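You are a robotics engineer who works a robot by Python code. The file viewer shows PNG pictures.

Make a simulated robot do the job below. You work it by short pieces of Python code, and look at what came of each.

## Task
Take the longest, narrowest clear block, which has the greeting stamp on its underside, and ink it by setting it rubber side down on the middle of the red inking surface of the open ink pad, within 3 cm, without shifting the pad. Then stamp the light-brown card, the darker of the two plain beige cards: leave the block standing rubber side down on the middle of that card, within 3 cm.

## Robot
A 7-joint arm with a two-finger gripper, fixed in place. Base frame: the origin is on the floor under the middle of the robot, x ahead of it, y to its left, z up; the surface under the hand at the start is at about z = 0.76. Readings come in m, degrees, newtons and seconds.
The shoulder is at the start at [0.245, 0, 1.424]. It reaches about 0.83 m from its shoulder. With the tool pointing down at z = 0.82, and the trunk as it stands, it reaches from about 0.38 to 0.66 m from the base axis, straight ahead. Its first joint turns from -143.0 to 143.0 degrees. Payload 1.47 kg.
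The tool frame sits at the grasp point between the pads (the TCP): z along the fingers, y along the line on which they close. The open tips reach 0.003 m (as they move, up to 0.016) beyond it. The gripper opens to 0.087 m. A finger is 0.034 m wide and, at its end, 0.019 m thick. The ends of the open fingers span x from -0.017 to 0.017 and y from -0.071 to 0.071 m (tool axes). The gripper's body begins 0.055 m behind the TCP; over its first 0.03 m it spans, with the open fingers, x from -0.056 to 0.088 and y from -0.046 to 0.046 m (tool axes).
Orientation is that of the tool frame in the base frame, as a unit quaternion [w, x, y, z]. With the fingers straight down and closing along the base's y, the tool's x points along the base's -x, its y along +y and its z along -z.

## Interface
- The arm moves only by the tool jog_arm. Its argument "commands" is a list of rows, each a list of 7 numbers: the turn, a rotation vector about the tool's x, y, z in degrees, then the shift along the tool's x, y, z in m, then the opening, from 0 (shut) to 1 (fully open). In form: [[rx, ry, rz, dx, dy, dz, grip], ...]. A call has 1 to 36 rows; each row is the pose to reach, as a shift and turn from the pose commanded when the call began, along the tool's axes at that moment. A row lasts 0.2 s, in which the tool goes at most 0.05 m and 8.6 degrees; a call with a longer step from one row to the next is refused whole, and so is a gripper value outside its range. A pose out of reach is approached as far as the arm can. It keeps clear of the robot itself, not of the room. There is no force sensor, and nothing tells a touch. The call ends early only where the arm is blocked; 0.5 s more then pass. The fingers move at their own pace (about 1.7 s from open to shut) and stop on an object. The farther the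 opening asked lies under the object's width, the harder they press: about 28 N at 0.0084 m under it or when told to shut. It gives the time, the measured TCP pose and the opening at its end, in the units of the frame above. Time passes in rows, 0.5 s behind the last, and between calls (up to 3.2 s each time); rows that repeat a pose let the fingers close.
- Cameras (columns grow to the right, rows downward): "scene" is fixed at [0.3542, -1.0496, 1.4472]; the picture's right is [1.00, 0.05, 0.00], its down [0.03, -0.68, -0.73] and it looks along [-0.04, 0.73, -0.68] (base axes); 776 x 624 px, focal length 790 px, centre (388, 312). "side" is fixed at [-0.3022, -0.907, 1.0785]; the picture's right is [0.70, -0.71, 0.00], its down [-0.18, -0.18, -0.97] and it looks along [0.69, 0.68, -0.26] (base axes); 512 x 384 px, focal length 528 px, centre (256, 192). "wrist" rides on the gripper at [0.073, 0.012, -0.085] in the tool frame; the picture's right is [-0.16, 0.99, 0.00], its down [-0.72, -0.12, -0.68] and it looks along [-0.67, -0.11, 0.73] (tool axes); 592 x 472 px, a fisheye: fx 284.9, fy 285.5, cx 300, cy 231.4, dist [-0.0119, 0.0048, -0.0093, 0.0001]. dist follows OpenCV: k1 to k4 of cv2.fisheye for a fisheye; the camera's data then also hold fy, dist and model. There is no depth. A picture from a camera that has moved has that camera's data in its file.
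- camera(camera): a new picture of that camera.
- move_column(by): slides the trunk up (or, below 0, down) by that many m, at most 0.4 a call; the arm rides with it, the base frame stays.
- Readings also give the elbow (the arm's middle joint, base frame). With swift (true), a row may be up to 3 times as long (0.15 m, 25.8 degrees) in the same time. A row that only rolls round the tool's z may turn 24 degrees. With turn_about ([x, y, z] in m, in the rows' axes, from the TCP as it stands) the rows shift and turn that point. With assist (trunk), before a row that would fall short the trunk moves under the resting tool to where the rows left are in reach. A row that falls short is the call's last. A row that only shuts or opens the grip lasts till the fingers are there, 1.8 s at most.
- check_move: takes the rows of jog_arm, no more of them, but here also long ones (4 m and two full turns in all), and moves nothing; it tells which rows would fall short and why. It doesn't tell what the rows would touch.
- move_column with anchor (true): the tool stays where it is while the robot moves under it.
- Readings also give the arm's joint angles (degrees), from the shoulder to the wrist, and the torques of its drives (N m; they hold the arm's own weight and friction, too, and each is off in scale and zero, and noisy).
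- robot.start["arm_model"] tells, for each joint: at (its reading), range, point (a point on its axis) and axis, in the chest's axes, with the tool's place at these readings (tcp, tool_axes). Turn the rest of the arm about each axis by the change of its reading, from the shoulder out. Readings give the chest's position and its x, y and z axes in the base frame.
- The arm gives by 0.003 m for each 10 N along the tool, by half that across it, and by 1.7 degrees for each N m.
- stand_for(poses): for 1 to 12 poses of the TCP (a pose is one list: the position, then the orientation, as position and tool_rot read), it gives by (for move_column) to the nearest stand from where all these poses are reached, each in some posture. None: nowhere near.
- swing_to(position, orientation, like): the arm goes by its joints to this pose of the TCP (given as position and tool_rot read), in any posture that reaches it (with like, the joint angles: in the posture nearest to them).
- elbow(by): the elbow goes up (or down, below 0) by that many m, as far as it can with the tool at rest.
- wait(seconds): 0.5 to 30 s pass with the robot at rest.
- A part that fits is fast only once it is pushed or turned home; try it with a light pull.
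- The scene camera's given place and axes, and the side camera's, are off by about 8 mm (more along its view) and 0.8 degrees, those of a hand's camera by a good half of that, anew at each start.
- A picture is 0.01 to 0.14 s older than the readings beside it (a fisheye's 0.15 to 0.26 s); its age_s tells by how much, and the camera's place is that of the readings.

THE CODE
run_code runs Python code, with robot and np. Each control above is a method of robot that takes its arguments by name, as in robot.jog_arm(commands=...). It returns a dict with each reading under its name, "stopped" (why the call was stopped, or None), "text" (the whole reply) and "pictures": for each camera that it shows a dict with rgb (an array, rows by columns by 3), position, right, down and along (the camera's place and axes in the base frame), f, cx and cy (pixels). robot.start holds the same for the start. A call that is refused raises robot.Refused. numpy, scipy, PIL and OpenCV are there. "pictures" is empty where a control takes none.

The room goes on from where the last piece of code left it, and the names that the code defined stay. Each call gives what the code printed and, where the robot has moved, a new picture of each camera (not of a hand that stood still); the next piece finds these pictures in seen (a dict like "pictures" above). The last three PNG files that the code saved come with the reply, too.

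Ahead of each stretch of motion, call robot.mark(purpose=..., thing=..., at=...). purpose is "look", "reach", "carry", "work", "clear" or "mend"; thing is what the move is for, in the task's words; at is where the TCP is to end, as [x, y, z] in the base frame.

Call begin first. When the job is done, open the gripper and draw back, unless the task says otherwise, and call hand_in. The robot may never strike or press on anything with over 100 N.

Request:
begin()

```text
The code runs in /workdir/runs/start0.
time_s: 0.0
position: [0.3029, -0.2885, 0.9898]
tool_rot: [0.0, 0.001, 1.0, 0.0]
grip_width: 0.0869
joint angles: [72.7, 6.9, 35.2, 31.1, 86.1, -39.3, -35.5]
joint torques: [0.79, 7.97, 1.71, 0.26, 0.04, 0.01, 0.02]
elbow: [0.1715, -0.1982, 1.1753]
trunk travel left (down, up): [-0.714, 0.526]
chest position: [0.0003, 0.001, 1.3392]
chest axes: [[1.0, -0.0002, 0.0], [0.0002, 1.0, 0.0], [0.0, 0.0, 1.0]]
at 0 s; pictures: scene, wrist, side
```

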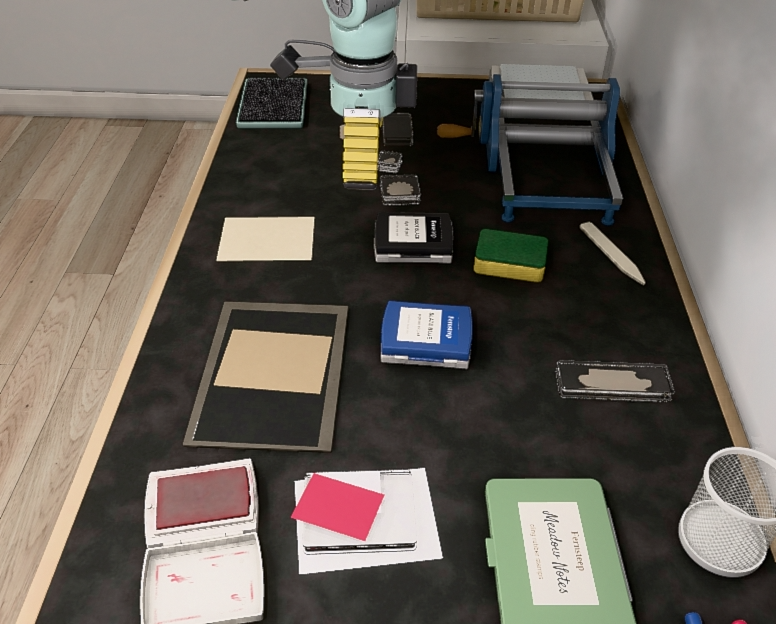

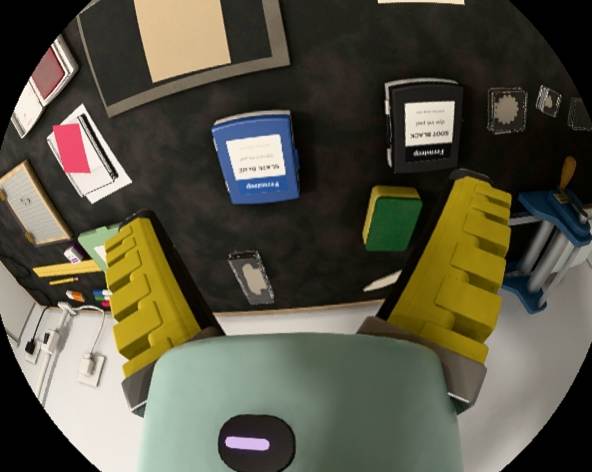

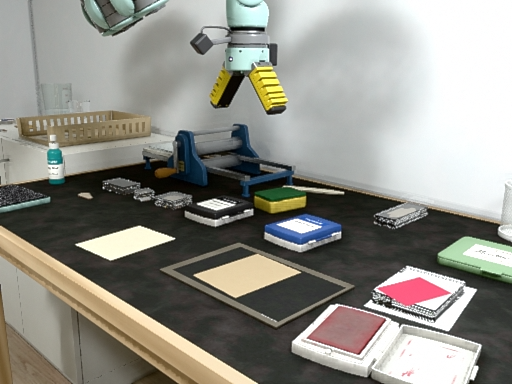

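```python
import numpy as np, cv2
from PIL import Image
S=robot.start
print(S.keys())
for k,v in S.items():
    if k not in('pictures',): print(k,v)
for k,p in S['pictures'].items():
    print(k,{a:b for a,b in p.items() if a!='rgb'})
def crop(rgb,box,s,name):
    x0,y0,x1,y1=box
    im=Image.fromarray(rgb[y0:y1,x0:x1]).resize(((x1-x0)*s,(y1-y0)*s),Image.BICUBIC); im.save(name)
P=S['pictures']
crop(P['scene']['rgb'],(540,340,700,420),7,'a.png')
crop(P['side']['rgb'],(355,185,445,245),10,'b.png')
crop(P['wrist']['rgb'],(210,235,300,320),10,'c.png')
```

```text
dict_keys(['stopped', 'text', 'time_s', 'position', 'tool_rot', 'grip_width', 'joint angles', 'joint torques', 'elbow', 'trunk travel left (down, up)', 'chest position', 'chest axes', 'pictures', 'arm_model'])
stopped None
text time_s: 0.0
position: [0.3029, -0.2885, 0.9898]
tool_rot: [0.0, 0.001, 1.0, 0.0]
grip_width: 0.0869
joint angles: [72.7, 6.9, 35.2, 31.1, 86.1, -39.3, -35.5]
joint torques: [0.79, 7.97, 1.71, 0.26, 0.04, 0.01, 0.02]
elbow: [0.1715, -0.1982, 1.1753]
trunk travel left (down, up): [-0.714, 0.526]
chest position: [0.0003, 0.001, 1.3392]
chest axes: [[1.0, -0.0002, 0.0], [0.0002, 1.0, 0.0], [0.0, 0.0, 1.0]]
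time_s 0.0
position [0.3029, -0.2885, 0.9898]
tool_rot [0.0, 0.001, 1.0, 0.0]
grip_width 0.0869
joint angles [72.7, 6.9, 35.2, 31.1, 86.1, -39.3, -35.5]
joint torques [0.79, 7.97, 1.71, 0.26, 0.04, 0.01, 0.02]
elbow [0.1715, -0.1982, 1.1753]
trunk travel left (down, up) [-0.714, 0.526]
chest position [0.0003, 0.001, 1.3392]
chest axes [[1.0, -0.0002, 0.0], [0.0002, 1.0, 0.0], [0.0, 0.0, 1.0]]
arm_model {'at': [72.69, 6.92, 35.16, 31.11, 86.12, -39.35, -35.51], 'range': [[-141.0, 141.0], [-24.0, 37.0], [-36.0, 36.0], [-17.0, 37.0], [-164.0, 164.0], [-39.0, 39.0], [-172.0, 172.0]], 'point': [[0.245, 0.0, 0.085], [0.25, -0.0161, -0.0922], [0.2332, -0.053, -0.1721], [0.1727, -0.1956, -0.1656], [0.2064, -0.2197, -0.1435], [0.3027, -0.2886, -0.1664], [0.3027, -0.2887, -0.2264]], 'axis': [[0.0, 0.0, -1.0], [-2.8641, -0.8928, 0.0], [-0.5566, 1.7855, -0.7086], [-1.6833, 0.8731, 3.522], [0.7176, -0.5136, 0.4703], [-1.7464, -2.4392, 0.0009], [0.0001, -0.0004, -1.0]], 'slides': [False, False, False, False, False, False, False], 'tcp': [0.3027, -0.2887, -0.3488], 'tool_axes': [[-1.0, 0.0015, -0.0001], [0.0015, 1.0, -0.0004], [0.0001, -0.0004, -1.0]]}
scene {'position': array([ 0.3542, -1.0496,  1.4472]), 'right': array([0.9987, 0.0503, 0.    ]), 'down': array([ 0.0344, -0.6821, -0.7304]), 'along': array([-0.0368,  0.7295, -0.683 ]), 'f': 790.4, 'cx': 388.0, 'cy': 312.0, 'age_s': 0.032}
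wrist {'position': array([ 0.2302, -0.2764,  1.0754]), 'right': array([1.604e-01, 9.871e-01, 1.000e-04]), 'down': array([ 0.7239, -0.1177,  0.6797]), 'along': array([ 0.6709, -0.1089, -0.7334]), 'f': 284.9, 'cx': 300.0, 'cy': 231.4, 'fy': 285.5, 'dist': array([-0.0119,  0.0048, -0.0093,  0.0001]), 'model': 'fisheye', 'age_s': 0.23}
side {'position': array([-0.3022, -0.907 ,  1.0785]), 'right': array([ 0.7046, -0.7096,  0.    ]), 'down': array([-0.1822, -0.1809, -0.9665]), 'along': array([ 0.6858,  0.681 , -0.2567]), 'f': 527.5, 'cx': 256.0, 'cy': 192.0, 'age_s': 0.045}
at 0 s; pictures: a.png, b.png, c.png
```

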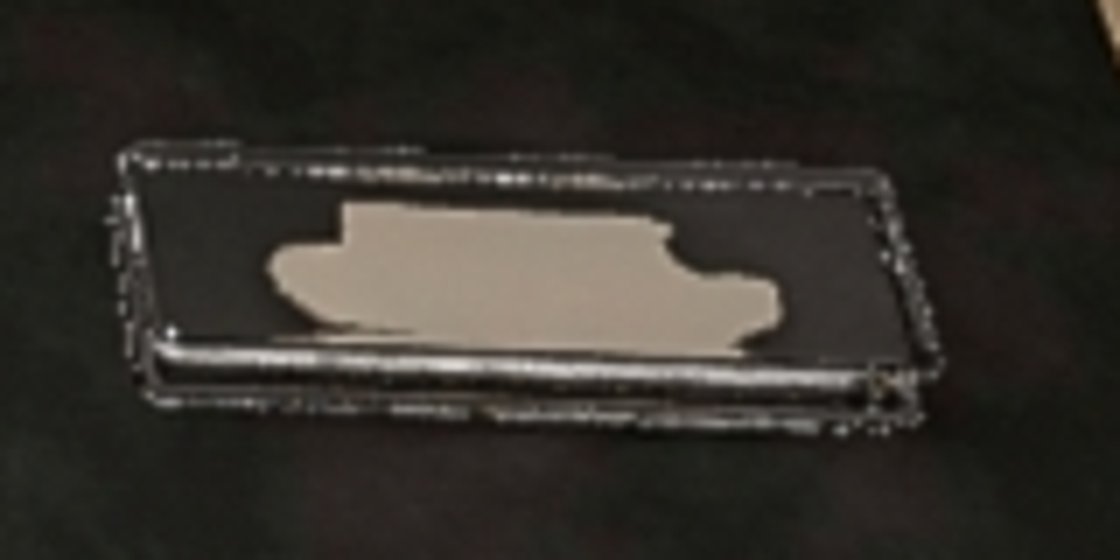

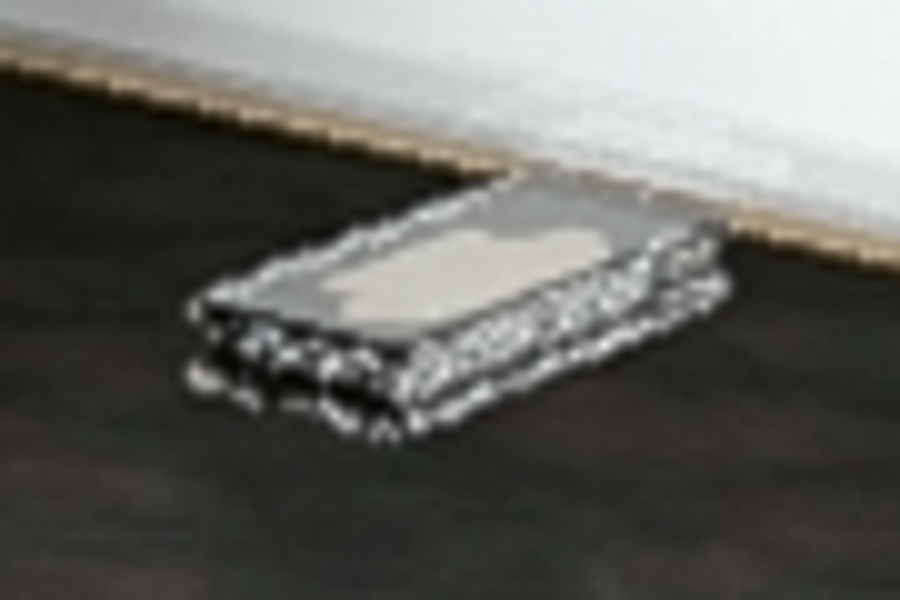

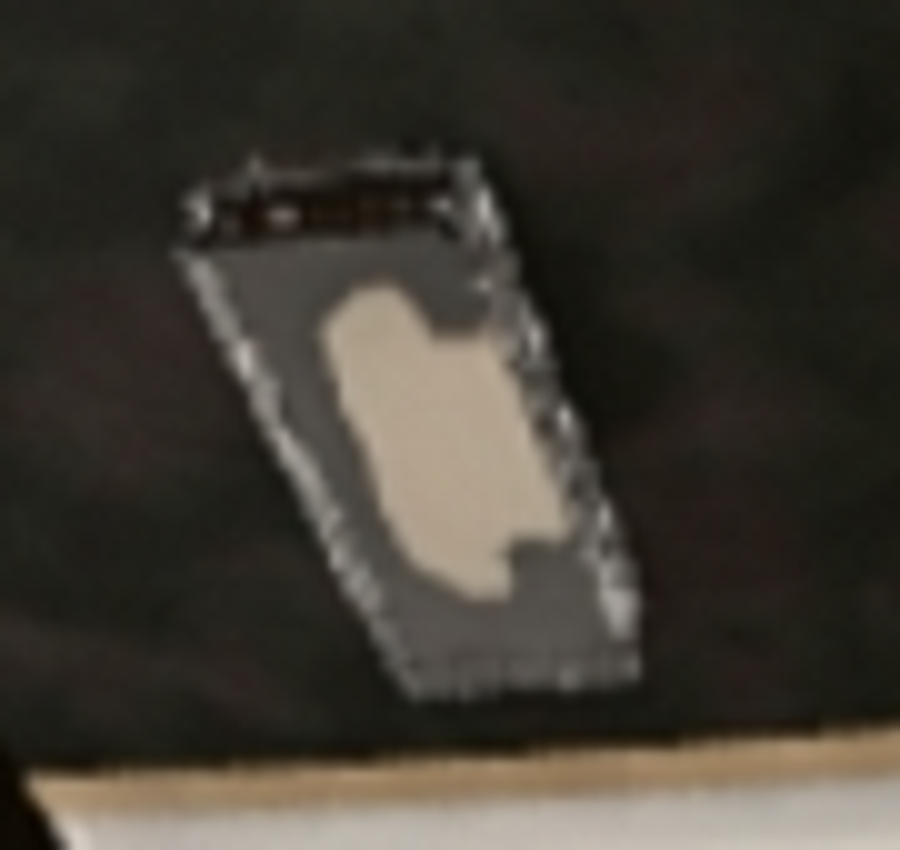

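```python
def gcrop(rgb,box,s,name,step=10):
    x0,y0,x1,y1=box
    im=np.array(Image.fromarray(rgb[y0:y1,x0:x1]).resize(((x1-x0)*s,(y1-y0)*s),Image.BICUBIC)).copy()
    for x in range((x0//step+1)*step,x1,step):
        X=int((x-x0+0.5)*s)
        cv2.line(im,(X,0),(X,6),(0,255,255),1)
        if x%(2*step)==0: cv2.putText(im,str(x),(X-12,18),0,0.4,(0,255,255),1)
    for y in range((y0//step+1)*step,y1,step):
        Y=int((y-y0+0.5)*s)
        cv2.line(im,(0,Y),(6,Y),(0,255,255),1)
        if y%(2*step)==0: cv2.putText(im,str(y),(8,Y+4),0,0.4,(0,255,255),1)
    Image.fromarray(im).save(name)
gcrop(P['scene']['rgb'],(130,190,490,624),3,'a.png')
gcrop(P['side']['rgb'],(60,180,512,384),3,'b.png')
gcrop(P['wrist']['rgb'],(0,0,480,260),3,'c.png')
```

```text
at 0 s; pictures: a.png, b.png, c.png
```

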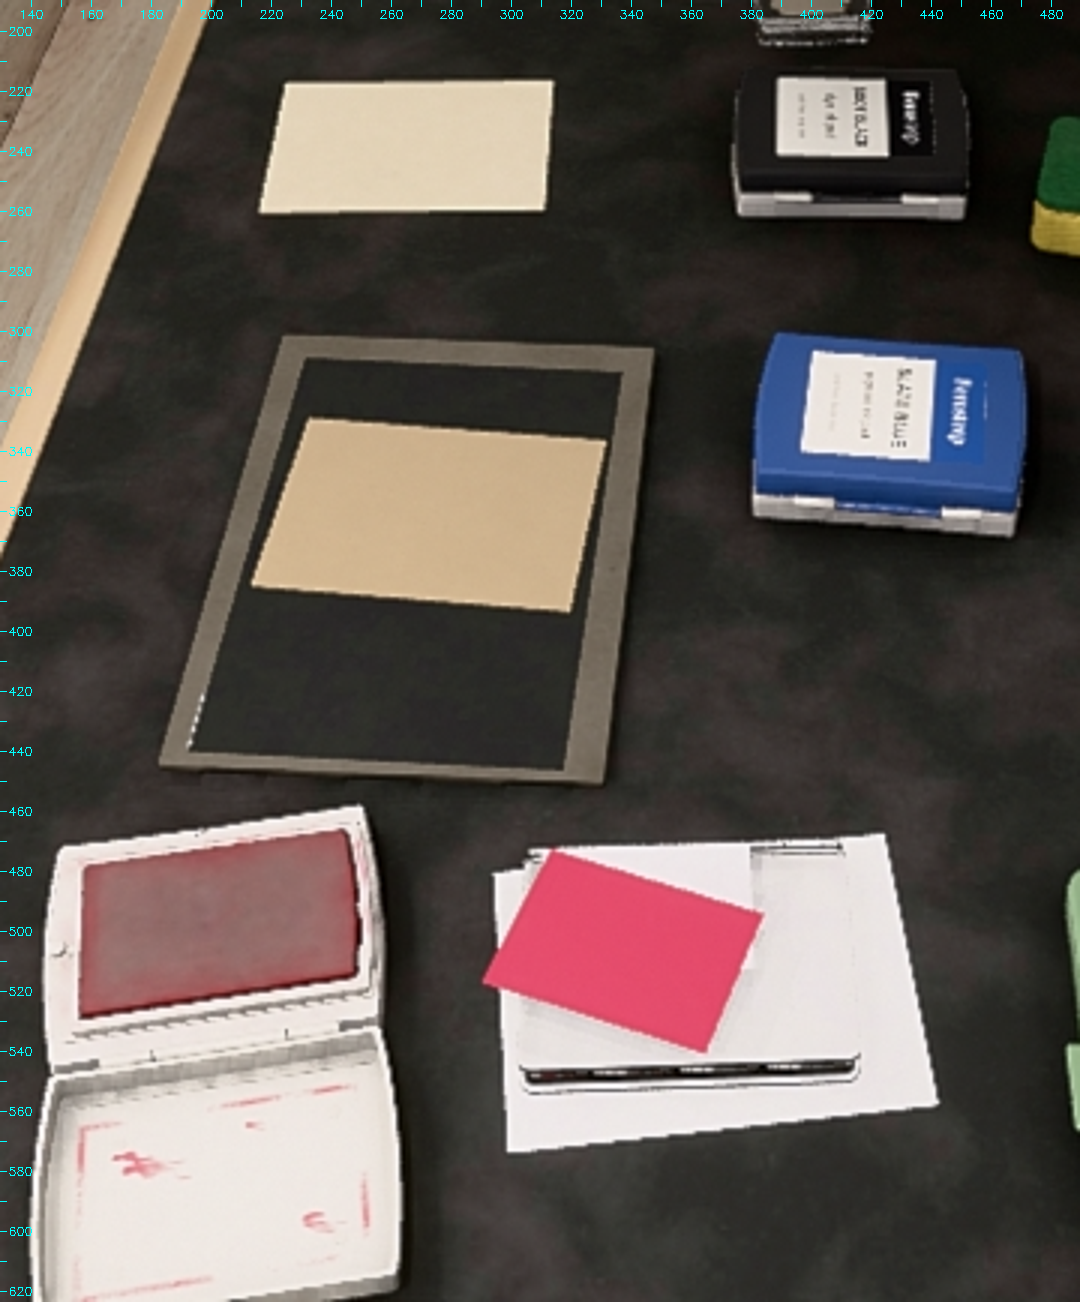

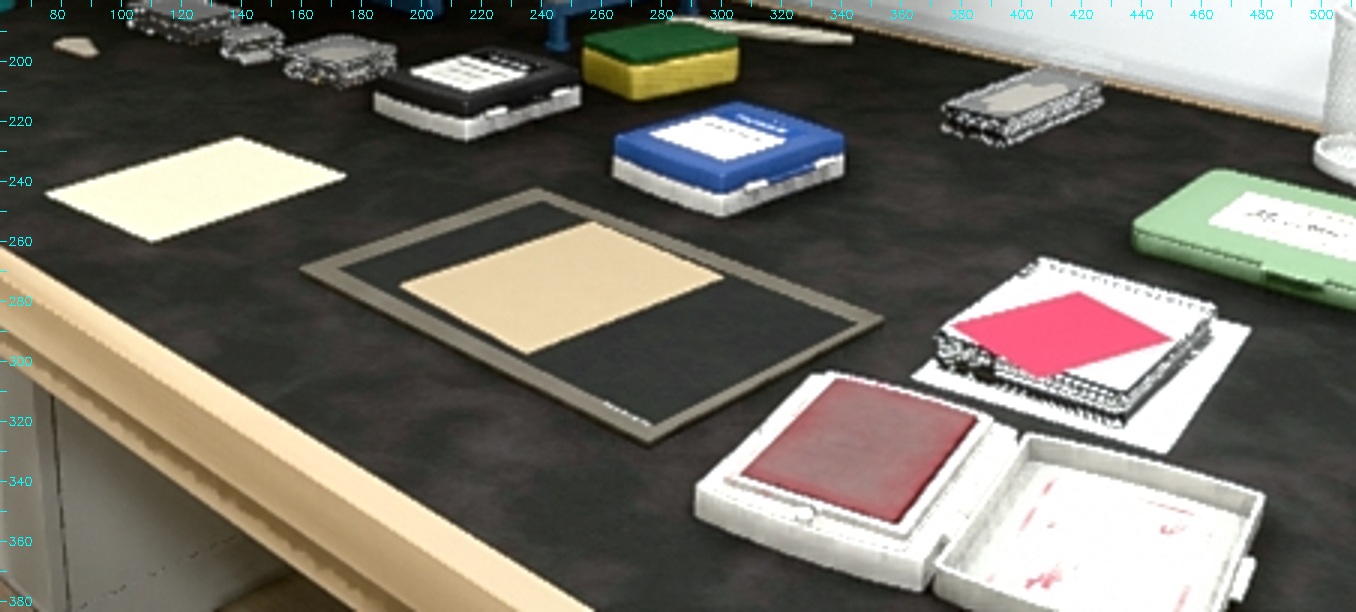

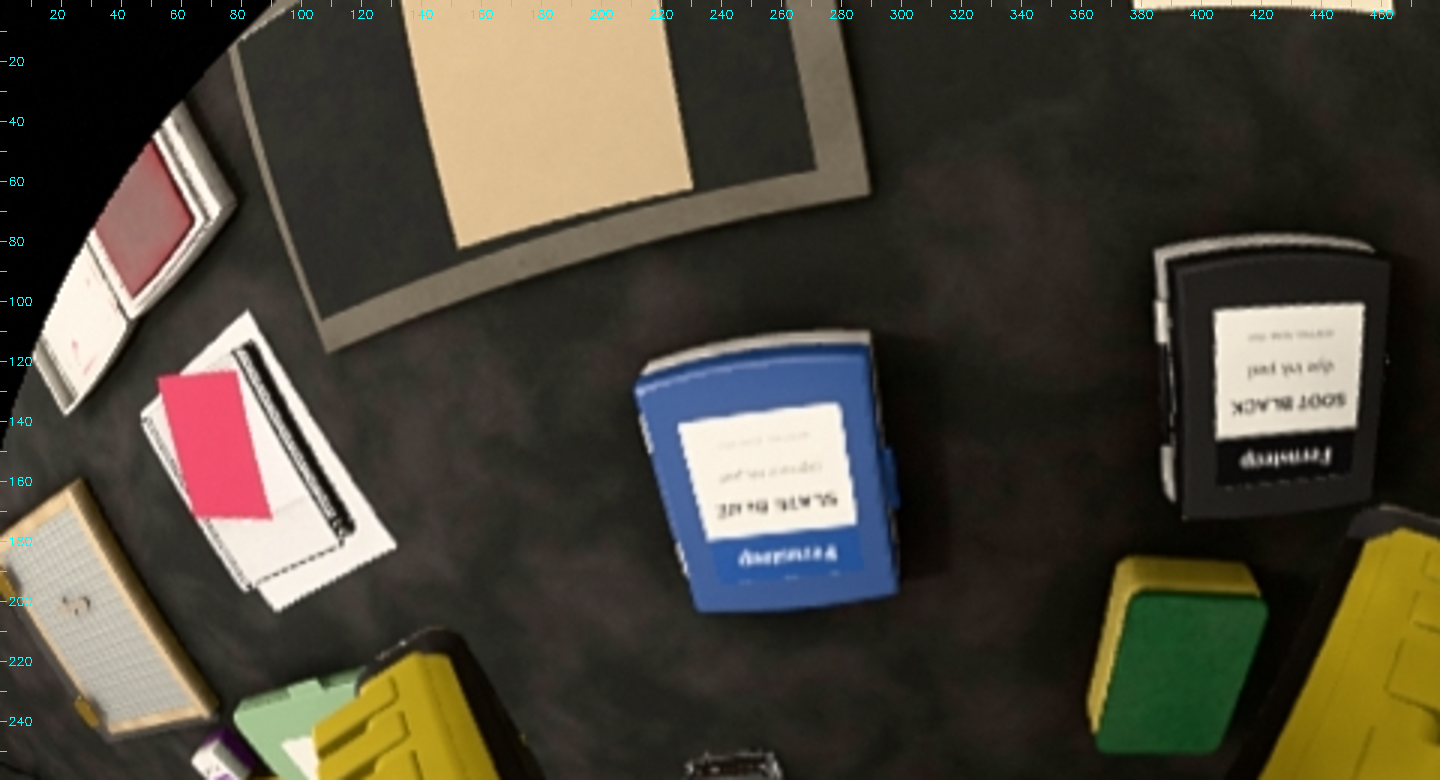

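```python
from scipy.spatial.transform import Rotation as Rot
from scipy.optimize import least_squares
def camR(p): return np.array([p['right'],p['down'],p['along']],float)
def orth(M):
    u,_,vt=np.linalg.svd(M); return u@vt
def proj(p,X,d=np.zeros(6)):
    R=orth(camR(p)); R=Rot.from_rotvec(d[3:]).as_matrix()@R
    c=np.array(p['position'])+orth(camR(p)).T@d[:3]
    v=(np.atleast_2d(X)-c)@R.T
    if p.get('model')=='fisheye':
        r=np.hypot(v[:,0],v[:,1]); th=np.arctan2(r,v[:,2]); k=p['dist']
        td=th*(1+k[0]*th**2+k[1]*th**4+k[2]*th**6+k[3]*th**8)
        return np.c_[p['cx']+p['f']*td*v[:,0]/r,p['cy']+p['fy']*td*v[:,1]/r]
    return np.c_[p['cx']+p['f']*v[:,0]/v[:,2],p['cy']+p['f']*v[:,1]/v[:,2]]
def ray(p,uv,d=np.zeros(6)):
    R=orth(camR(p)); c=np.array(p['position'])+R.T@d[:3]; R=Rot.from_rotvec(d[3:]).as_matrix()@R
    if p.get('model')=='fisheye':
        a=(uv[0]-p['cx'])/p['f']; b=(uv[1]-p['cy'])/p['fy']; td=np.hypot(a,b); th=td; k=p['dist']
        for _ in range(30): th=td/(1+k[0]*th**2+k[1]*th**4+k[2]*th**6+k[3]*th**8)
        v=np.array([np.sin(th)*a/td,np.sin(th)*b/td,np.cos(th)])
    else:
        v=np.array([(uv[0]-p['cx'])/p['f'],(uv[1]-p['cy'])/p['f'],1]); v/=np.linalg.norm(v)
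    return c,R.T@v
def onz(p,uv,z,d=np.zeros(6)):
    c,v=ray(p,uv,d); return c+v*(z-c[2])/v[2]
sc=lambda X,Y:(130+X/3,190+Y/3); sd=lambda X,Y:(60+X/3,180+Y/3); wr=lambda X,Y:(X/3,Y/3)
obs={
'creamTL':dict(scene=sc(285,83),side=sd(46,194)),
'creamTR':dict(scene=sc(554,80),side=sd(240,138),wrist=wr(1393,10)),
'creamBR':dict(scene=sc(545,209),side=sd(347,176),wrist=wr(1134,8)),
'creamBL':dict(scene=sc(259,213),side=sd(152,241)),
'matTL':dict(scene=sc(282,336),side=sd(300,268)),
'matTR':dict(scene=sc(655,349),side=sd(538,188),wrist=wr(871,194)),
'matBR':dict(scene=sc(603,783),side=sd(884,319),wrist=wr(329,353)),
'matBL':dict(scene=sc(160,765),side=sd(651,441)),
'cardTL':dict(scene=sc(309,417),side=sd(400,286)),
'cardTR':dict(scene=sc(607,440),side=sd(594,221),wrist=wr(693,188)),
'cardBR':dict(scene=sc(570,612),side=sd(724,278),wrist=wr(458,248)),
'cardBL':dict(scene=sc(250,585),side=sd(528,353)),
'padTL':dict(scene=sc(84,866),side=sd(741,474)),
'padTR':dict(scene=sc(347,829),side=sd(836,378),wrist=wr(194,222)),
'padBR':dict(scene=sc(358,975),side=sd(979,417),wrist=wr(134,297)),
'padBL':dict(scene=sc(80,1017),side=sd(897,523)),
'pinkT':dict(scene=sc(553,849),side=sd(952,326),wrist=wr(237,371)),
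'pinkR':dict(scene=sc(764,914),side=sd(1078,291),wrist=wr(272,519)),
'pinkB':dict(scene=sc(706,1053),side=sd(1173,339),wrist=wr(195,515)),
'pinkL':dict(scene=sc(483,982),side=sd(1043,378),wrist=wr(158,377)),
'papTL':dict(scene=sc(493,873),side=sd(912,376),wrist=wr(247,310)),
'papTR':dict(scene=sc(885,834),wrist=wr(397,547)),
'papBR':dict(scene=sc(939,1105),side=sd(1251,328),wrist=wr(276,611)),
'papBL':dict(scene=sc(508,1153),side=sd(1167,452),wrist=wr(140,414)),
'bluTL':dict(scene=sc(814,351),side=sd(649,132),wrist=wr(840,403)),
'bluTR':dict(scene=sc(936,360),side=sd(712,115),wrist=wr(857,524)),
'bluBR':dict(scene=sc(930,461),side=sd(788,141),wrist=wr(707,540)),
'bluBL':dict(scene=sc(801,452),side=sd(725,160),wrist=wr(679,423)),
'blkTL':dict(scene=sc(778,78),wrist=wr(1365,303)),
'blkTR':dict(scene=sc(886,80),wrist=wr(1358,428)),
'blkBR':dict(scene=sc(889,156),wrist=wr(1217,439)),
'blkBL':dict(scene=sc(777,155),wrist=wr(1214,309)),
}
views={'scene':(P['scene'],'scene'),'side':(P['side'],'side'),'wrist':(P['wrist'],'wrist')}
def BA(obs,views,verbose=True):
    names=list(obs); cams=['scene','side','wrist']
    X0=[]
    for n in names:
        k=list(obs[n])[0]; X0.append(onz(views[k][0],obs[n][k],0.765))
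    groups={'table':['creamTL','creamTR','creamBR','creamBL','papTL','papTR','papBR','papBL'],
      'card':['cardTL','cardTR','cardBR','cardBL'],'mat':['matTL','matTR','matBR','matBL'],'pad':['padTL','padTR','padBR','padBL'],
      'blu':['bluTL','bluTR','bluBR','bluBL'],'blk':['blkTL','blkTR','blkBR','blkBL']}
    def res(x):
        D=dict(zip(cams,x[:18].reshape(3,6))); X=dict(zip(names,x[18:].reshape(-1,3))); r=[]
        for k,(p,cn) in views.items():
            ns=[n for n in names if k in obs[n]]
            if ns: r.append(((proj(p,np.array([X[n] for n in ns]),D[cn])-np.array([obs[n][k] for n in ns]))/0.5).ravel())
        for c in cams:
            s=0.55 if c=='wrist' else 1
            r.append(D[c][:3]/(s*np.array([.005,.005,.008]))); r.append(D[c][3:]/(s*np.radians(.5)))
        for g in groups.values():
            z=np.array([X[n][2] for n in g]); r.append((z-z.mean())/0.0005)
        return np.concatenate(r)
    s=least_squares(res,np.r_[np.zeros(18),np.ravel(X0)],loss='soft_l1',x_scale=0.01)
    D=dict(zip(cams,s.x[:18].reshape(3,6))); X=dict(zip(names,s.x[18:].reshape(-1,3)))
    cov=np.linalg.inv(s.jac.T@s.jac); sg=dict(zip(names,np.sqrt(np.diag(cov))[18:].reshape(-1,3)))
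    if verbose:
        print('cost',s.cost)
        for c in cams: print(c,np.round(D[c][:3]*1000,1),np.round(np.degrees(D[c][3:]),2))
        for n in names: print(n,np.round(X[n],4),np.round(sg[n]*1000,1),{k:np.round(proj(views[k][0],X[n],D[views[k][1]])[0]-obs[n][k],1).tolist() for k in obs[n]})
    return D,X
D,X=BA(obs,views)
```

```text
cost 16.719935450422025
scene [ -1.4  -1.1 -10.8] [-0.69 -0.89  0.22]
side [-0.5 -5.3  3.5] [ 0.19 -0.24  0.6 ]
wrist [-0.2 -1.2  5.2] [-0.08 -0.02  0.32]
creamTL [ 0.0806 -0.106   0.7644] [4.5 4.  4.9] {'scene': [-0.0, 0.0], 'side': [-0.0, -0.0]}
creamTR [ 0.2127 -0.0972  0.7646] [4.4 3.9 4.9] {'scene': [-0.3, 0.6], 'side': [-0.2, -0.1], 'wrist': [0.1, 0.4]}
creamBR [ 0.22   -0.1978  0.7644] [4.1 3.2 4.9] {'scene': [-0.1, 0.0], 'side': [0.1, -0.1], 'wrist': [0.1, -0.0]}
creamBL [ 0.0879 -0.2075  0.7643] [4.3 3.4 4.9] {'scene': [-0.2, -0.3], 'side': [0.3, 0.0]}
matTL [ 0.117  -0.2964  0.7679] [4.  2.9 4.8] {'scene': [0.1, -0.0], 'side': [-0.1, 0.3]}
matTR [ 0.2792 -0.2955  0.7677] [4.  2.8 4.8] {'scene': [0.1, -0.0], 'side': [-0.2, 0.2], 'wrist': [-0.1, 0.0]}
matBR [ 0.2789 -0.5293  0.7675] [3.6 3.1 4.8] {'scene': [0.1, -0.1], 'side': [0.3, -0.2], 'wrist': [-0.2, -0.4]}
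matBL [ 0.1181 -0.5299  0.7677] [3.6 3.  4.8] {'scene': [-0.0, -0.0], 'side': [0.0, -0.0]}
cardTL [ 0.1384 -0.3479  0.7691] [3.8 2.8 4.8] {'scene': [-0.0, 0.2], 'side': [-0.1, -0.2]}
cardTR [ 0.2639 -0.3549  0.7693] [3.8 2.6 4.8] {'scene': [0.0, 0.1], 'side': [-0.1, 0.1], 'wrist': [0.0, 0.0]}
cardBR [ 0.2585 -0.4497  0.769 ] [3.7 2.7 4.8] {'scene': [0.0, -0.0], 'side': [0.1, -0.3], 'wrist': [-0.1, -0.1]}
cardBL [ 0.1333 -0.4429  0.7692] [3.7 2.8 4.8] {'scene': [0.1, 0.1], 'side': [-0.1, -0.0]}
padTL [ 0.1069 -0.584   0.7806] [3.6 3.3 4.7] {'scene': [0.1, 0.1], 'side': [-0.1, 0.0]}
padTR [ 0.1935 -0.5639  0.7806] [3.5 3.2 4.7] {'scene': [-0.0, -0.0], 'side': [0.5, -0.1], 'wrist': [0.2, -0.4]}
padBR [ 0.207  -0.6216  0.7803] [3.4 3.5 4.7] {'scene': [-0.2, -0.1], 'side': [-0.0, -0.0], 'wrist': [-0.1, 0.4]}
padBL [ 0.1205 -0.642   0.7806] [3.5 3.7 4.7] {'scene': [0.0, -0.0], 'side': [-0.0, 0.1]}
pinkT [ 0.2661 -0.5711  0.7828] [3.5 3.3 4.8] {'scene': [0.1, 0.7], 'side': [-0.7, -0.4], 'wrist': [-0.0, 0.0]}
pinkR [ 0.3394 -0.5932  0.7832] [3.7 3.5 4.8] {'scene': [-0.1, -0.0], 'side': [0.3, -0.1], 'wrist': [0.2, -0.1]}
pinkB [ 0.323  -0.6463  0.7828] [3.6 3.8 4.8] {'scene': [-0.3, -0.2], 'side': [0.2, 0.1], 'wrist': [0.4, 0.3]}
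pinkL [ 0.2491 -0.6244  0.7831] [3.4 3.6 4.8] {'scene': [0.0, 0.3], 'side': [-0.8, -0.1], 'wrist': [-0.1, 0.3]}
papTL [ 0.2438 -0.5679  0.7645] [3.5 3.2 4.8] {'scene': [0.1, -0.2], 'side': [0.2, 0.3], 'wrist': [-0.1, -0.1]}
papTR [ 0.3808 -0.5445  0.7645] [3.9 3.3 4.9] {'scene': [0.2, -0.0], 'wrist': [-0.1, -0.2]}
papBR [ 0.3987 -0.6503  0.7645] [3.9 3.9 4.9] {'scene': [-0.0, 0.0], 'side': [0.0, 0.0], 'wrist': [0.1, 0.0]}
papBL [ 0.2622 -0.6739  0.7645] [3.4 3.9 4.9] {'scene': [-0.0, 0.0], 'side': [-0.1, 0.0], 'wrist': [0.0, 0.1]}
bluTL [ 0.3481 -0.3175  0.79  ] [4.1 2.8 4.7] {'scene': [0.0, -0.1], 'side': [0.3, 0.4], 'wrist': [0.1, -0.1]}
bluTR [ 0.3991 -0.3209  0.7901] [4.3 2.8 4.7] {'scene': [-0.1, 0.2], 'side': [-0.2, 0.3], 'wrist': [0.1, 0.2]}
bluBR [ 0.3961 -0.3808  0.7899] [4.2 2.8 4.7] {'scene': [-0.1, 0.1], 'side': [-0.1, -0.1], 'wrist': [0.0, 0.2]}
bluBL [ 0.3447 -0.3772  0.7897] [4.  2.7 4.7] {'scene': [0.0, -0.5], 'side': [0.1, 0.1], 'wrist': [-0.2, 0.0]}
blkTL [ 0.3254 -0.1235  0.7903] [4.5 3.8 4.9] {'scene': [0.2, 0.1], 'wrist': [0.0, -0.1]}
blkTR [ 0.3772 -0.1214  0.7902] [4.7 3.8 4.9] {'scene': [0.2, -0.1], 'wrist': [-0.1, -0.2]}
blkBR [ 0.3789 -0.1814  0.7902] [4.6 3.4 4.9] {'scene': [0.1, -0.1], 'wrist': [-0.1, -0.1]}
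blkBL [ 0.3272 -0.1836  0.7902] [4.3 3.3 4.9] {'scene': [0.1, -0.1], 'wrist': [-0.1, -0.0]}
at 0 s; pictures: none, as the robot has not moved
```

```python
a=lambda X,Y:(540+X/7,340+Y/7); b=lambda X,Y:(355+X/10,185+Y/10); c=lambda X,Y:(210+X/10,235+Y/10)
# corner signs (sx,sy,top)
bo=[('scene',(-1,1,1),a(120,146)),('scene',(1,1,1),a(888,172)),('scene',(1,-1,1),a(945,372)),('scene',(-1,-1,0),a(145,403)),('scene',(1,-1,0),a(922,428)),
('side',(-1,1,1),b(187,303)),('side',(1,-1,1),b(730,222)),('side',(-1,1,0),b(187,385)),('side',(-1,-1,0),b(400,442)),('side',(1,-1,0),b(735,290)),
('wrist',(-1,-1,1),c(175,250)),('wrist',(1,1,1),c(643,680)),('wrist',(1,-1,1),c(410,700)),('wrist',(-1,-1,0),c(190,185)),('wrist',(-1,1,0),c(477,152))]
def boxpt(q,s):
    x,y,yaw,L,W,z0,z1=q; cs,sn=np.cos(yaw),np.sin(yaw)
    return np.array([x+cs*s[0]*L/2-sn*s[1]*W/2,y+sn*s[0]*L/2+cs*s[1]*W/2,z1 if s[2] else z0])
f=lambda q:np.concatenate([proj(P[k],boxpt(q,s),D[k])[0]-uv for k,s,uv in bo])
s=least_squares(f,[.6,-.42,0,.13,.05,.765,.78]); qb=s.x; print(np.round(qb,4),np.degrees(qb[2])); print(np.round(s.fun,1))
def drawbox(p,d,q,box,s,name):
    x0,y0,x1,y1=box
    im=np.array(Image.fromarray(p['rgb'][y0:y1,x0:x1]).resize(((x1-x0)*s,(y1-y0)*s),Image.BICUBIC)).copy()
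    cs=[(-1,-1),(1,-1),(1,1),(-1,1)]
    E=[((*cs[i],t),(*cs[(i+1)%4],t)) for i in range(4) for t in(0,1)]+[((*c_,0),(*c_,1)) for c_ in cs]
    for e0,e1 in E:
        pts=np.linspace(boxpt(q,e0),boxpt(q,e1),12); uv=(proj(p,pts,d)-[x0,y0])*s
        cv2.polylines(im,[uv.astype(np.int32)],False,(0,255,0),1)
    Image.fromarray(im).save(name)
drawbox(P['scene'],D['scene'],qb,(540,340,700,420),7,'a.png')
drawbox(P['side'],D['side'],qb,(355,185,445,245),10,'b.png')
gcrop(P['side']['rgb'],(60,160,220,220),7,'c.png')
card=np.mean([X[n] for n in X if n.startswith('card')],0); pad=np.mean([X[n] for n in X if n.startswith('pad')],0)
print(card,pad, np.degrees(np.arctan2(*(X['padTR']-X['padTL'])[[1,0]])),np.degrees(np.arctan2(*(X['cardTR']-X['cardTL'])[[1,0]])))
```

```text
[ 0.6006 -0.417   0.0049  0.128   0.0457  0.7687  0.7834] 0.2805130460401159
[ 0.8 -0.5 -0.5 -0.3  0.3  0.   0.   0.1  0.3  0.5  0.2  0.1  0.6 -0.2
 -0.3 -0.8 -0.1 -0.8 -0.6  0.   0.2 -0.4  0.2 -0.2  0.  -0.7  0.3 -0.8
 -1.2 -0.3]
[ 0.19851705 -0.39881821  0.76913649] [ 0.15697532 -0.60285969  0.78051386] 13.053360005995781 -3.187441801287533
at 0 s; pictures: a.png, b.png, c.png
```

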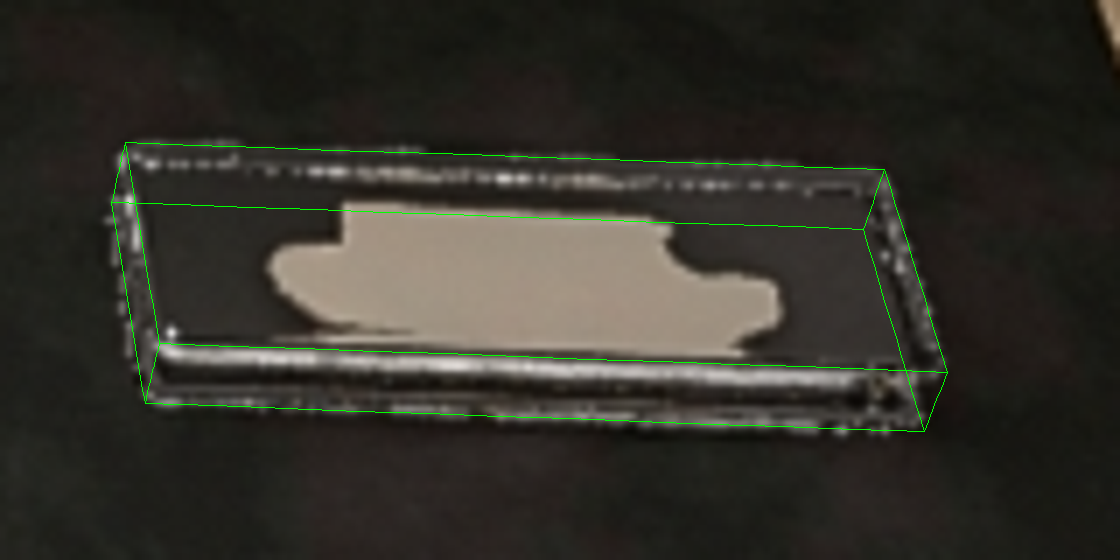

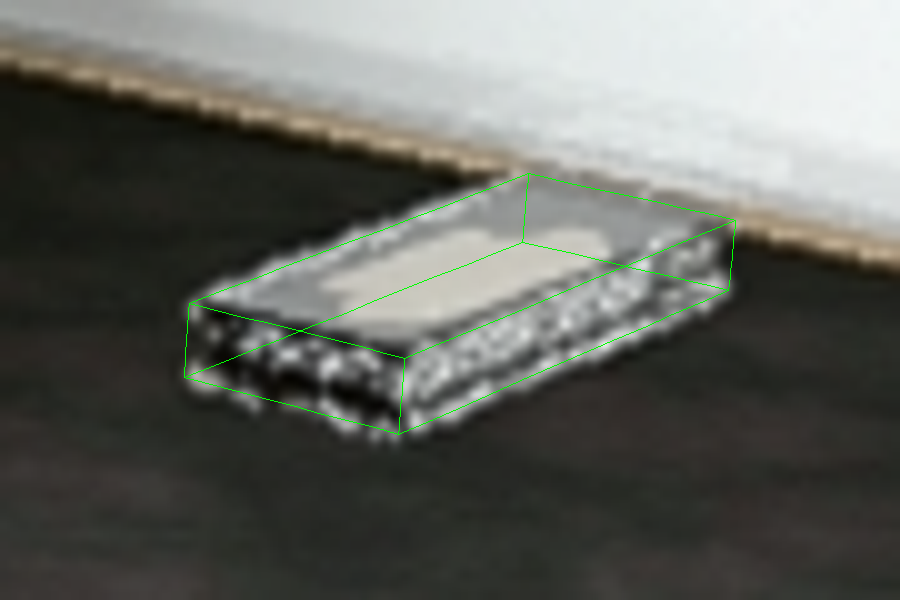

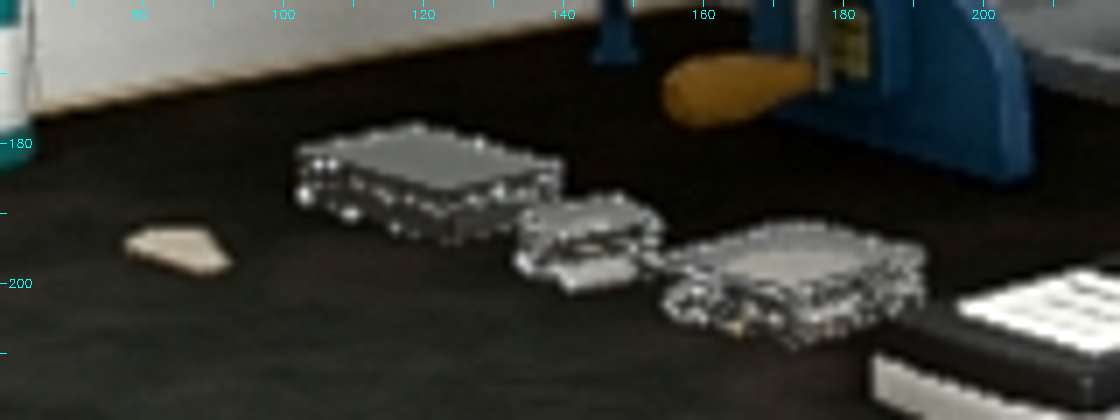

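```python
def Rdown(yaw): # yaw deg about base z
    return Rot.from_euler('z',yaw,degrees=True)*Rot.from_matrix(np.diag([-1.,1,-1]))
def quat(R):
    q=R.as_quat(); return [float(q[3]),float(q[0]),float(q[1]),float(q[2])]
def fromq(q): return Rot.from_quat([q[1],q[2],q[3],q[0]])
poses=[[.6006,-.417,.78]+quat(Rdown(0)),[.6006,-.417,.87]+quat(Rdown(0)),[.157,-.603,.795]+quat(Rdown(13)),[.157,-.603,.87]+quat(Rdown(13)),[.1985,-.399,.785]+quat(Rdown(-3)),[.1985,-.399,.90]+quat(Rdown(-3))]
print(robot.stand_for(poses=poses)['text'])
for p in poses: print(p[:3],robot.stand_for(poses=[p])['text'])
def rowsfor(p0,R0,targets):
    rows=[]
    for p,R,g in targets:
        rows.append([*map(float,(R0.inv()*R).as_rotvec(degrees=True)),*map(float,R0.inv().apply(np.array(p)-p0)),float(g)])
    return rows
p0=np.array(S['position']); R0=fromq(S['tool_rot'])
print(robot.check_move(commands=rowsfor(p0,R0,[(p[:3],fromq(p[3:]),1) for p in [poses[1],poses[0]]]))['text'])
```

```text
by: None
[0.6006, -0.417, 0.78] by: None
[0.6006, -0.417, 0.87] by: None
[0.157, -0.603, 0.795] by: None
[0.157, -0.603, 0.87] by: None
[0.1985, -0.399, 0.785] by: -0.2
[0.1985, -0.399, 0.9] by: -0.1
would fall short: row 1, 2 (row 1: the arm can't take that pose from this posture; short by 0.088 m and 0.0 degrees; no clear posture reaches the last pose from here; with assist the robot looks for a place from which the rows are in reach)
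at 0 s; pictures: scene, wrist, side
```

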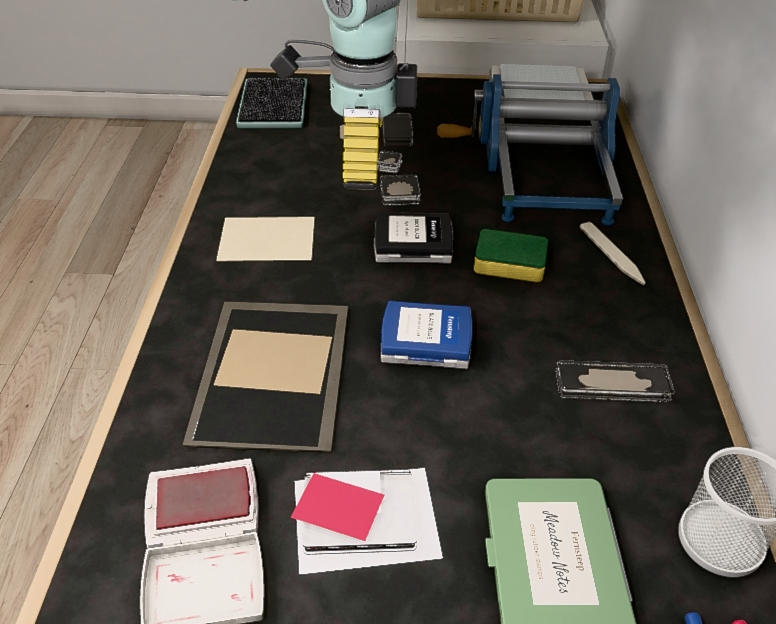

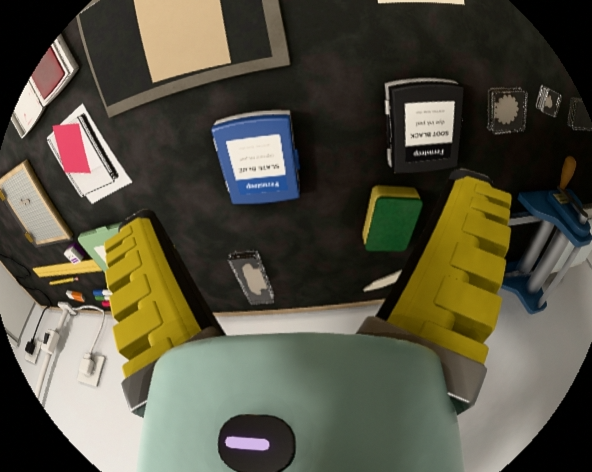

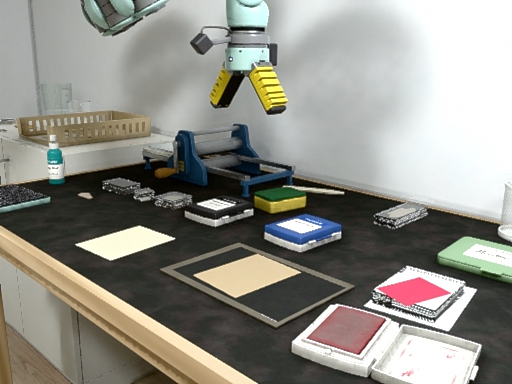

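```python
AM=S['arm_model']; q0=np.array(AM['at']); rng=np.array(AM['range']); PT=np.array(AM['point']); AX=np.array(AM['axis'])
T0=np.array(AM['tcp']); RT0=orth(np.array(AM['tool_axes']).T)
print(np.linalg.norm(AX,axis=1))
chest0=np.array(S['chest position'])
def FK(q,chest=chest0,allp=False):
    R=np.eye(3); t=np.zeros(3); pts=[]
    for i in range(7):
        pts.append(R@PT[i]+t+chest)
        Ri=Rot.from_rotvec(AX[i]*np.radians(q[i]-q0[i])).as_matrix()
        t=t+R@(PT[i]-Ri@PT[i]); R=R@Ri
    p=R@T0+t+chest
    return (p,R@RT0,np.array(pts)) if allp else (p,R@RT0)
print(np.round(FK(np.zeros(7),allp=True)[2],3),FK(np.zeros(7))[0])
print(np.round(FK(q0,allp=True)[2],3))
def tilt(yaw,t,roll=0): # fingers lean toward the heading 'yaw' by t deg
    return Rot.from_euler('z',yaw,degrees=True)*Rot.from_euler('x',roll,degrees=True)*Rot.from_euler('y',-t,degrees=True)*Rot.from_matrix(np.diag([-1.,1,-1]))
print(tilt(0,30).apply([0,0,1]))
for nm,p,yaws in [('block',[.6006,-.417,.78],[0]),('pad',[.157,-.603,.795],[13,-20,-45,-77,-100]),('card',[.1985,-.399,.785],[-3,-45,-93])]:
    for y in yaws:
        print(nm,y,[(t,robot.stand_for(poses=[p+quat(tilt(y,t))])['by']) for t in (0,10,15,20,25,30,35,40,45,55)])
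```

```text
[1.         3.00002677 1.99998194 4.00003581 0.9999584  2.99993507
 1.00000008]
[[ 2.450e-01  1.000e-03  1.424e+00]
 [ 2.620e-01  1.000e-03  1.247e+00]
 [ 2.620e-01 -2.600e-02  1.162e+00]
 [ 3.750e-01 -2.600e-02  1.055e+00]
 [ 3.750e-01 -2.600e-02  1.008e+00]
 [ 2.990e-01 -2.600e-02  9.150e-01]
 [ 2.990e-01 -2.600e-02  8.550e-01]] [ 0.29887863 -0.02607179  0.73211624]
[[ 2.450e-01  1.000e-03  1.424e+00]
 [ 2.500e-01 -1.500e-02  1.247e+00]
 [ 2.330e-01 -5.200e-02  1.167e+00]
 [ 1.730e-01 -1.950e-01  1.174e+00]
 [ 2.070e-01 -2.190e-01  1.196e+00]
 [ 3.030e-01 -2.880e-01  1.173e+00]
 [ 3.030e-01 -2.880e-01  1.113e+00]]
[ 0.5        0.        -0.8660254]
block 0 [(0, None), (10, None), (15, None), (20, -0.4), (25, -0.4), (30, -0.4), (35, -0.4), (40, -0.3), (45, -0.3), (55, -0.4)]
pad 13 [(0, None), (10, None), (15, None), (20, None), (25, None), (30, None), (35, None), (40, None), (45, None), (55, None)]
pad -20 [(0, None), (10, None), (15, None), (20, None), (25, None), (30, None), (35, None), (40, None), (45, None), (55, None)]
pad -45 [(0, None), (10, None), (15, None), (20, None), (25, None), (30, None), (35, None), (40, None), (45, None), (55, None)]
pad -77 [(0, None), (10, None), (15, None), (20, None), (25, None), (30, None), (35, -0.4), (40, -0.4), (45, -0.4), (55, -0.4)]
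pad -100 [(0, None), (10, None), (15, None), (20, None), (25, None), (30, -0.4), (35, -0.4), (40, -0.4), (45, -0.3), (55, -0.3)]
card -3 [(0, -0.2), (10, -0.2), (15, -0.2), (20, -0.2), (25, -0.2), (30, -0.2), (35, -0.2), (40, -0.2), (45, -0.2), (55, -0.2)]
card -45 [(0, -0.2), (10, -0.2), (15, -0.1), (20, -0.1), (25, -0.1), (30, -0.1), (35, -0.1), (40, -0.2), (45, -0.2), (55, -0.2)]
card -93 [(0, -0.2), (10, -0.1), (15, -0.1), (20, -0.1), (25, -0.1), (30, -0.1), (35, -0.1), (40, -0.1), (45, -0.1), (55, -0.1)]
at 0 s; pictures: scene, wrist, side
```

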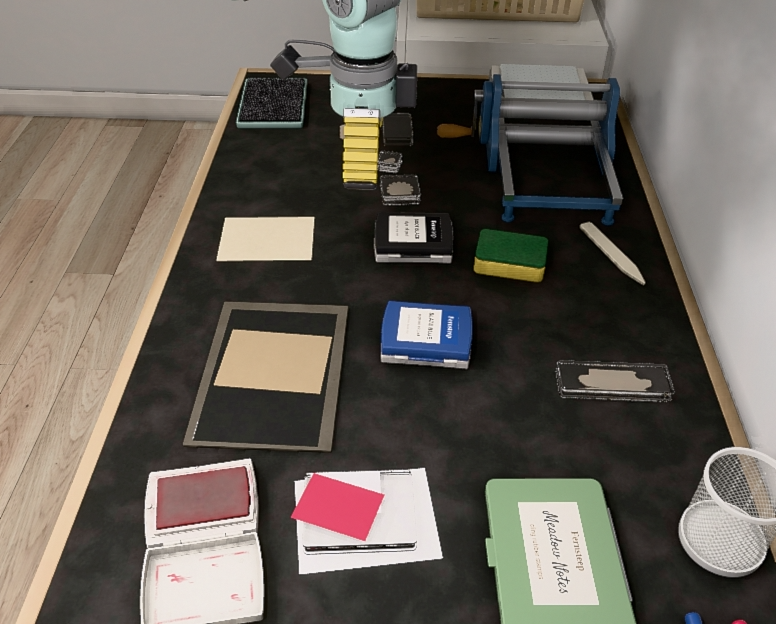

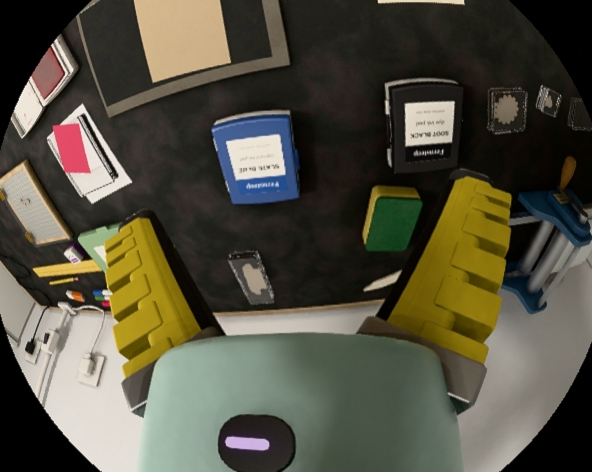

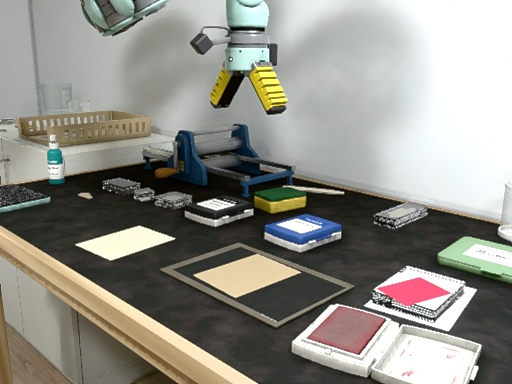

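```python
def rv(a,ang):
    c,s=np.cos(ang),np.sin(ang)
    if a==0: return np.array([[1,0,0],[0,c,-s],[0,s,c]])
    if a==1: return np.array([[c,0,s],[0,1,0],[-s,0,c]])
    return np.array([[c,-s,0],[s,c,0],[0,0,1]])
# zero-config axis directions
Rz=np.eye(3); ax0=[]
for i in range(7):
    ax0.append(Rz@AX[i]/np.linalg.norm(AX[i])); Rz=Rz@Rot.from_rotvec(-AX[i]*np.radians(q0[i])).as_matrix()
ax0=np.array(ax0); print(np.round(ax0,2)); RTz=np.round(Rz@RT0); print(np.round(Rz@RT0,2))
axi=[int(np.argmax(abs(v))) for v in ax0]; sgn=[np.sign(v[i]) for v,i in zip(ax0,axi)]
def FK2(q,cz=1.3392,sp=0.0470,allp=False):
    chain=[(0,0),(1,.085),(1,sp),(1,sp),(2,sp),(2,sp),(3,sp),(3,sp),(3,sp),(3,sp),(4,sp),(5,sp),(5,sp),(5,sp),(6,.06)]
    p=np.array([0.2453,0.001,cz+.085]); R=np.eye(3); pts=[]
    for j,d in chain:
        p=p-R[:,2]*d; pts.append(p); R=R@rv(axi[j],sgn[j]*np.radians(q[j]))
    p=p-R[:,2]*0.1224; pts.append(p)
    return (p,R@RTz,np.array(pts)) if allp else (p,R@RTz)
p,R,pts=FK2(q0,allp=True); print(p,np.round(R,3)); print(np.round(pts[[0,3,5,9,10,13,14]]-(PT+chest0),4))
def IK(p,R,cz,qs,w=0.0,qref=None,mar=0):
    Rm=R.as_matrix(); qref=qs if qref is None else qref
    sc_=np.array([1,3,2,4,1,3,1.])
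    def f(q):
        a,b=FK2(q,cz)
        return np.r_[(a-p)*1000,Rot.from_matrix(b@Rm.T).as_rotvec()*200,w*(q-qref)*sc_]
    lo,hi=rng[:,0]+mar,rng[:,1]-mar
    s=least_squares(f,np.clip(qs,lo+1e-3,hi-1e-3),bounds=(lo,hi),max_nfev=60)
    return s.x,np.linalg.norm(s.fun[:6])
def tiltF(yaw,t): return tilt(yaw,t)*Rot.from_euler('z',180,degrees=True)  # camera on the upper side
np.set_printoptions(precision=3,suppress=True,linewidth=160)
def hd(y): return np.array([np.cos(np.radians(y)),np.sin(np.radians(y)),0])
B=np.array([.6006,-.417,.785])
for t,off in [(25,.03),(30,.02),(30,.03),(35,.02),(35,.03),(40,.02),(40,.03)]:
  for by in (-.3,-.35):
    out=[]
    for c_,y in [(B,0),(pad+[0,0,.02],-100),(pad+[0,0,.02],-120),(pad+[0,0,.02],-135),(pad+[0,0,.02],-145)]:
        q,e=IK(c_-off*hd(y),tilt(y,t),1.3392+by,np.array([-np.degrees(np.arctan2(c_[1],c_[0]-.245)),28,0,3,0,-20,0]),w=0.001)
        out.append(round(e,1))
    print(t,off,by,out)
```

```text
[[ 0.  0. -1.]
 [ 0. -1.  0.]
 [-1. -0.  0.]
 [ 0. -1. -0.]
 [-0.  0. -1.]
 [ 0. -1. -0.]
 [-0.  0. -1.]]
[[-1. -0. -0.]
 [-0.  1.  0.]
 [ 0.  0. -1.]]
[ 0.30215736 -0.28726097  0.98977612] [[-1.     0.001 -0.   ]
 [ 0.001  1.    -0.   ]
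 [ 0.    -0.    -1.   ]]
[[ 0.      0.      0.    ]
 [ 0.     -0.     -0.0001]
 [-0.     -0.0001 -0.0001]
 [-0.     -0.0001 -0.0001]
 [ 0.     -0.0002 -0.0001]
 [-0.0008  0.0004 -0.0006]
 [-0.0008  0.0005 -0.0006]]
25 0.03 -0.3 [np.float64(0.0), np.float64(0.0), np.float64(0.0), np.float64(7.6), np.float64(18.8)]
25 0.03 -0.35 [np.float64(0.0), np.float64(0.0), np.float64(0.0), np.float64(8.2), np.float64(19.3)]
30 0.02 -0.3 [np.float64(0.0), np.float64(0.0), np.float64(0.0), np.float64(4.7), np.float64(16.7)]
30 0.02 -0.35 [np.float64(0.0), np.float64(0.0), np.float64(0.0), np.float64(4.8), np.float64(16.6)]
30 0.03 -0.3 [np.float64(0.0), np.float64(0.0), np.float64(0.0), np.float64(0.0), np.float64(12.8)]
30 0.03 -0.35 [np.float64(0.0), np.float64(0.0), np.float64(0.0), np.float64(0.0), np.float64(12.8)]
35 0.02 -0.3 [np.float64(0.0), np.float64(0.0), np.float64(0.0), np.float64(0.0), np.float64(11.2)]
35 0.02 -0.35 [np.float64(0.0), np.float64(0.0), np.float64(0.0), np.float64(0.0), np.float64(10.5)]
35 0.03 -0.3 [np.float64(0.0), np.float64(0.0), np.float64(0.0), np.float64(0.0), np.float64(7.5)]
35 0.03 -0.35 [np.float64(0.0), np.float64(0.0), np.float64(0.0), np.float64(0.0), np.float64(6.8)]
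40 0.02 -0.3 [np.float64(0.0), np.float64(0.0), np.float64(0.0), np.float64(0.0), np.float64(6.5)]
40 0.02 -0.35 [np.float64(0.0), np.float64(0.0), np.float64(0.0), np.float64(0.0), np.float64(5.1)]
40 0.03 -0.3 [np.float64(0.0), np.float64(0.0), np.float64(0.0), np.float64(0.0), np.float64(2.9)]
40 0.03 -0.35 [np.float64(0.0), np.float64(0.0), np.float64(0.0), np.float64(0.0), np.float64(1.5)]
at 0 s; pictures: none, as the robot has not moved
```

```python
gcrop(P['scene']['rgb'],(260,0,440,210),5,'a.png')
gcrop(P['side']['rgb'],(70,0,300,125),5,'b.png')
for uv in [(270,64),(289,46),(301,60),(284,79),(417,65),(417,107),(397,108)]:
    c_,v=ray(P['scene'],uv,D['scene']); 
    for yy in (-0.2764,-0.29):
        w=c_+v*(yy-c_[1])/v[1]; print(uv,R0.inv().apply(w-p0),end=' ')
    print()
for t,off in [(25,.025),(30,.02),(30,.03),(35,.02)]:
    print(t,off,'block',robot.stand_for(poses=[list(B-off*hd(0))+quat(tilt(0,t))])['by'],[(y,robot.stand_for(poses=[list(pad+[0,0,.02]-off*hd(y))+quat(tilt(y,t))])['by']) for y in (-90,-100,-110,-120,-130)])
```

```text
(270, 64) [ 0.101  0.012 -0.098] (270, 64) [ 0.098 -0.002 -0.104] 
(289, 46) [ 0.08   0.012 -0.118] (289, 46) [ 0.077 -0.002 -0.124] 
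(301, 60) [ 0.068  0.012 -0.103] (301, 60) [ 0.066 -0.002 -0.11 ] 
(284, 79) [ 0.087  0.012 -0.082] (284, 79) [ 0.085 -0.002 -0.088] 
(417, 65) [-0.053  0.012 -0.102] (417, 65) [-0.053 -0.001 -0.108] 
(417, 107) [-0.055  0.012 -0.054] (417, 107) [-0.055 -0.001 -0.061] 
(397, 108) [-0.033  0.012 -0.052] (397, 108) [-0.033 -0.001 -0.059] 
25 0.025 block -0.3 [(-90, -0.3), (-100, -0.3), (-110, -0.3), (-120, -0.3), (-130, None)]
30 0.02 block -0.3 [(-90, -0.4), (-100, -0.4), (-110, -0.4), (-120, -0.4), (-130, -0.3)]
30 0.03 block -0.3 [(-90, -0.3), (-100, -0.3), (-110, -0.3), (-120, -0.4), (-130, -0.4)]
35 0.02 block -0.3 [(-90, -0.3), (-100, -0.3), (-110, -0.3), (-120, -0.4), (-130, -0.4)]
at 0 s; pictures: scene, wrist, side, a.png, b.png
```

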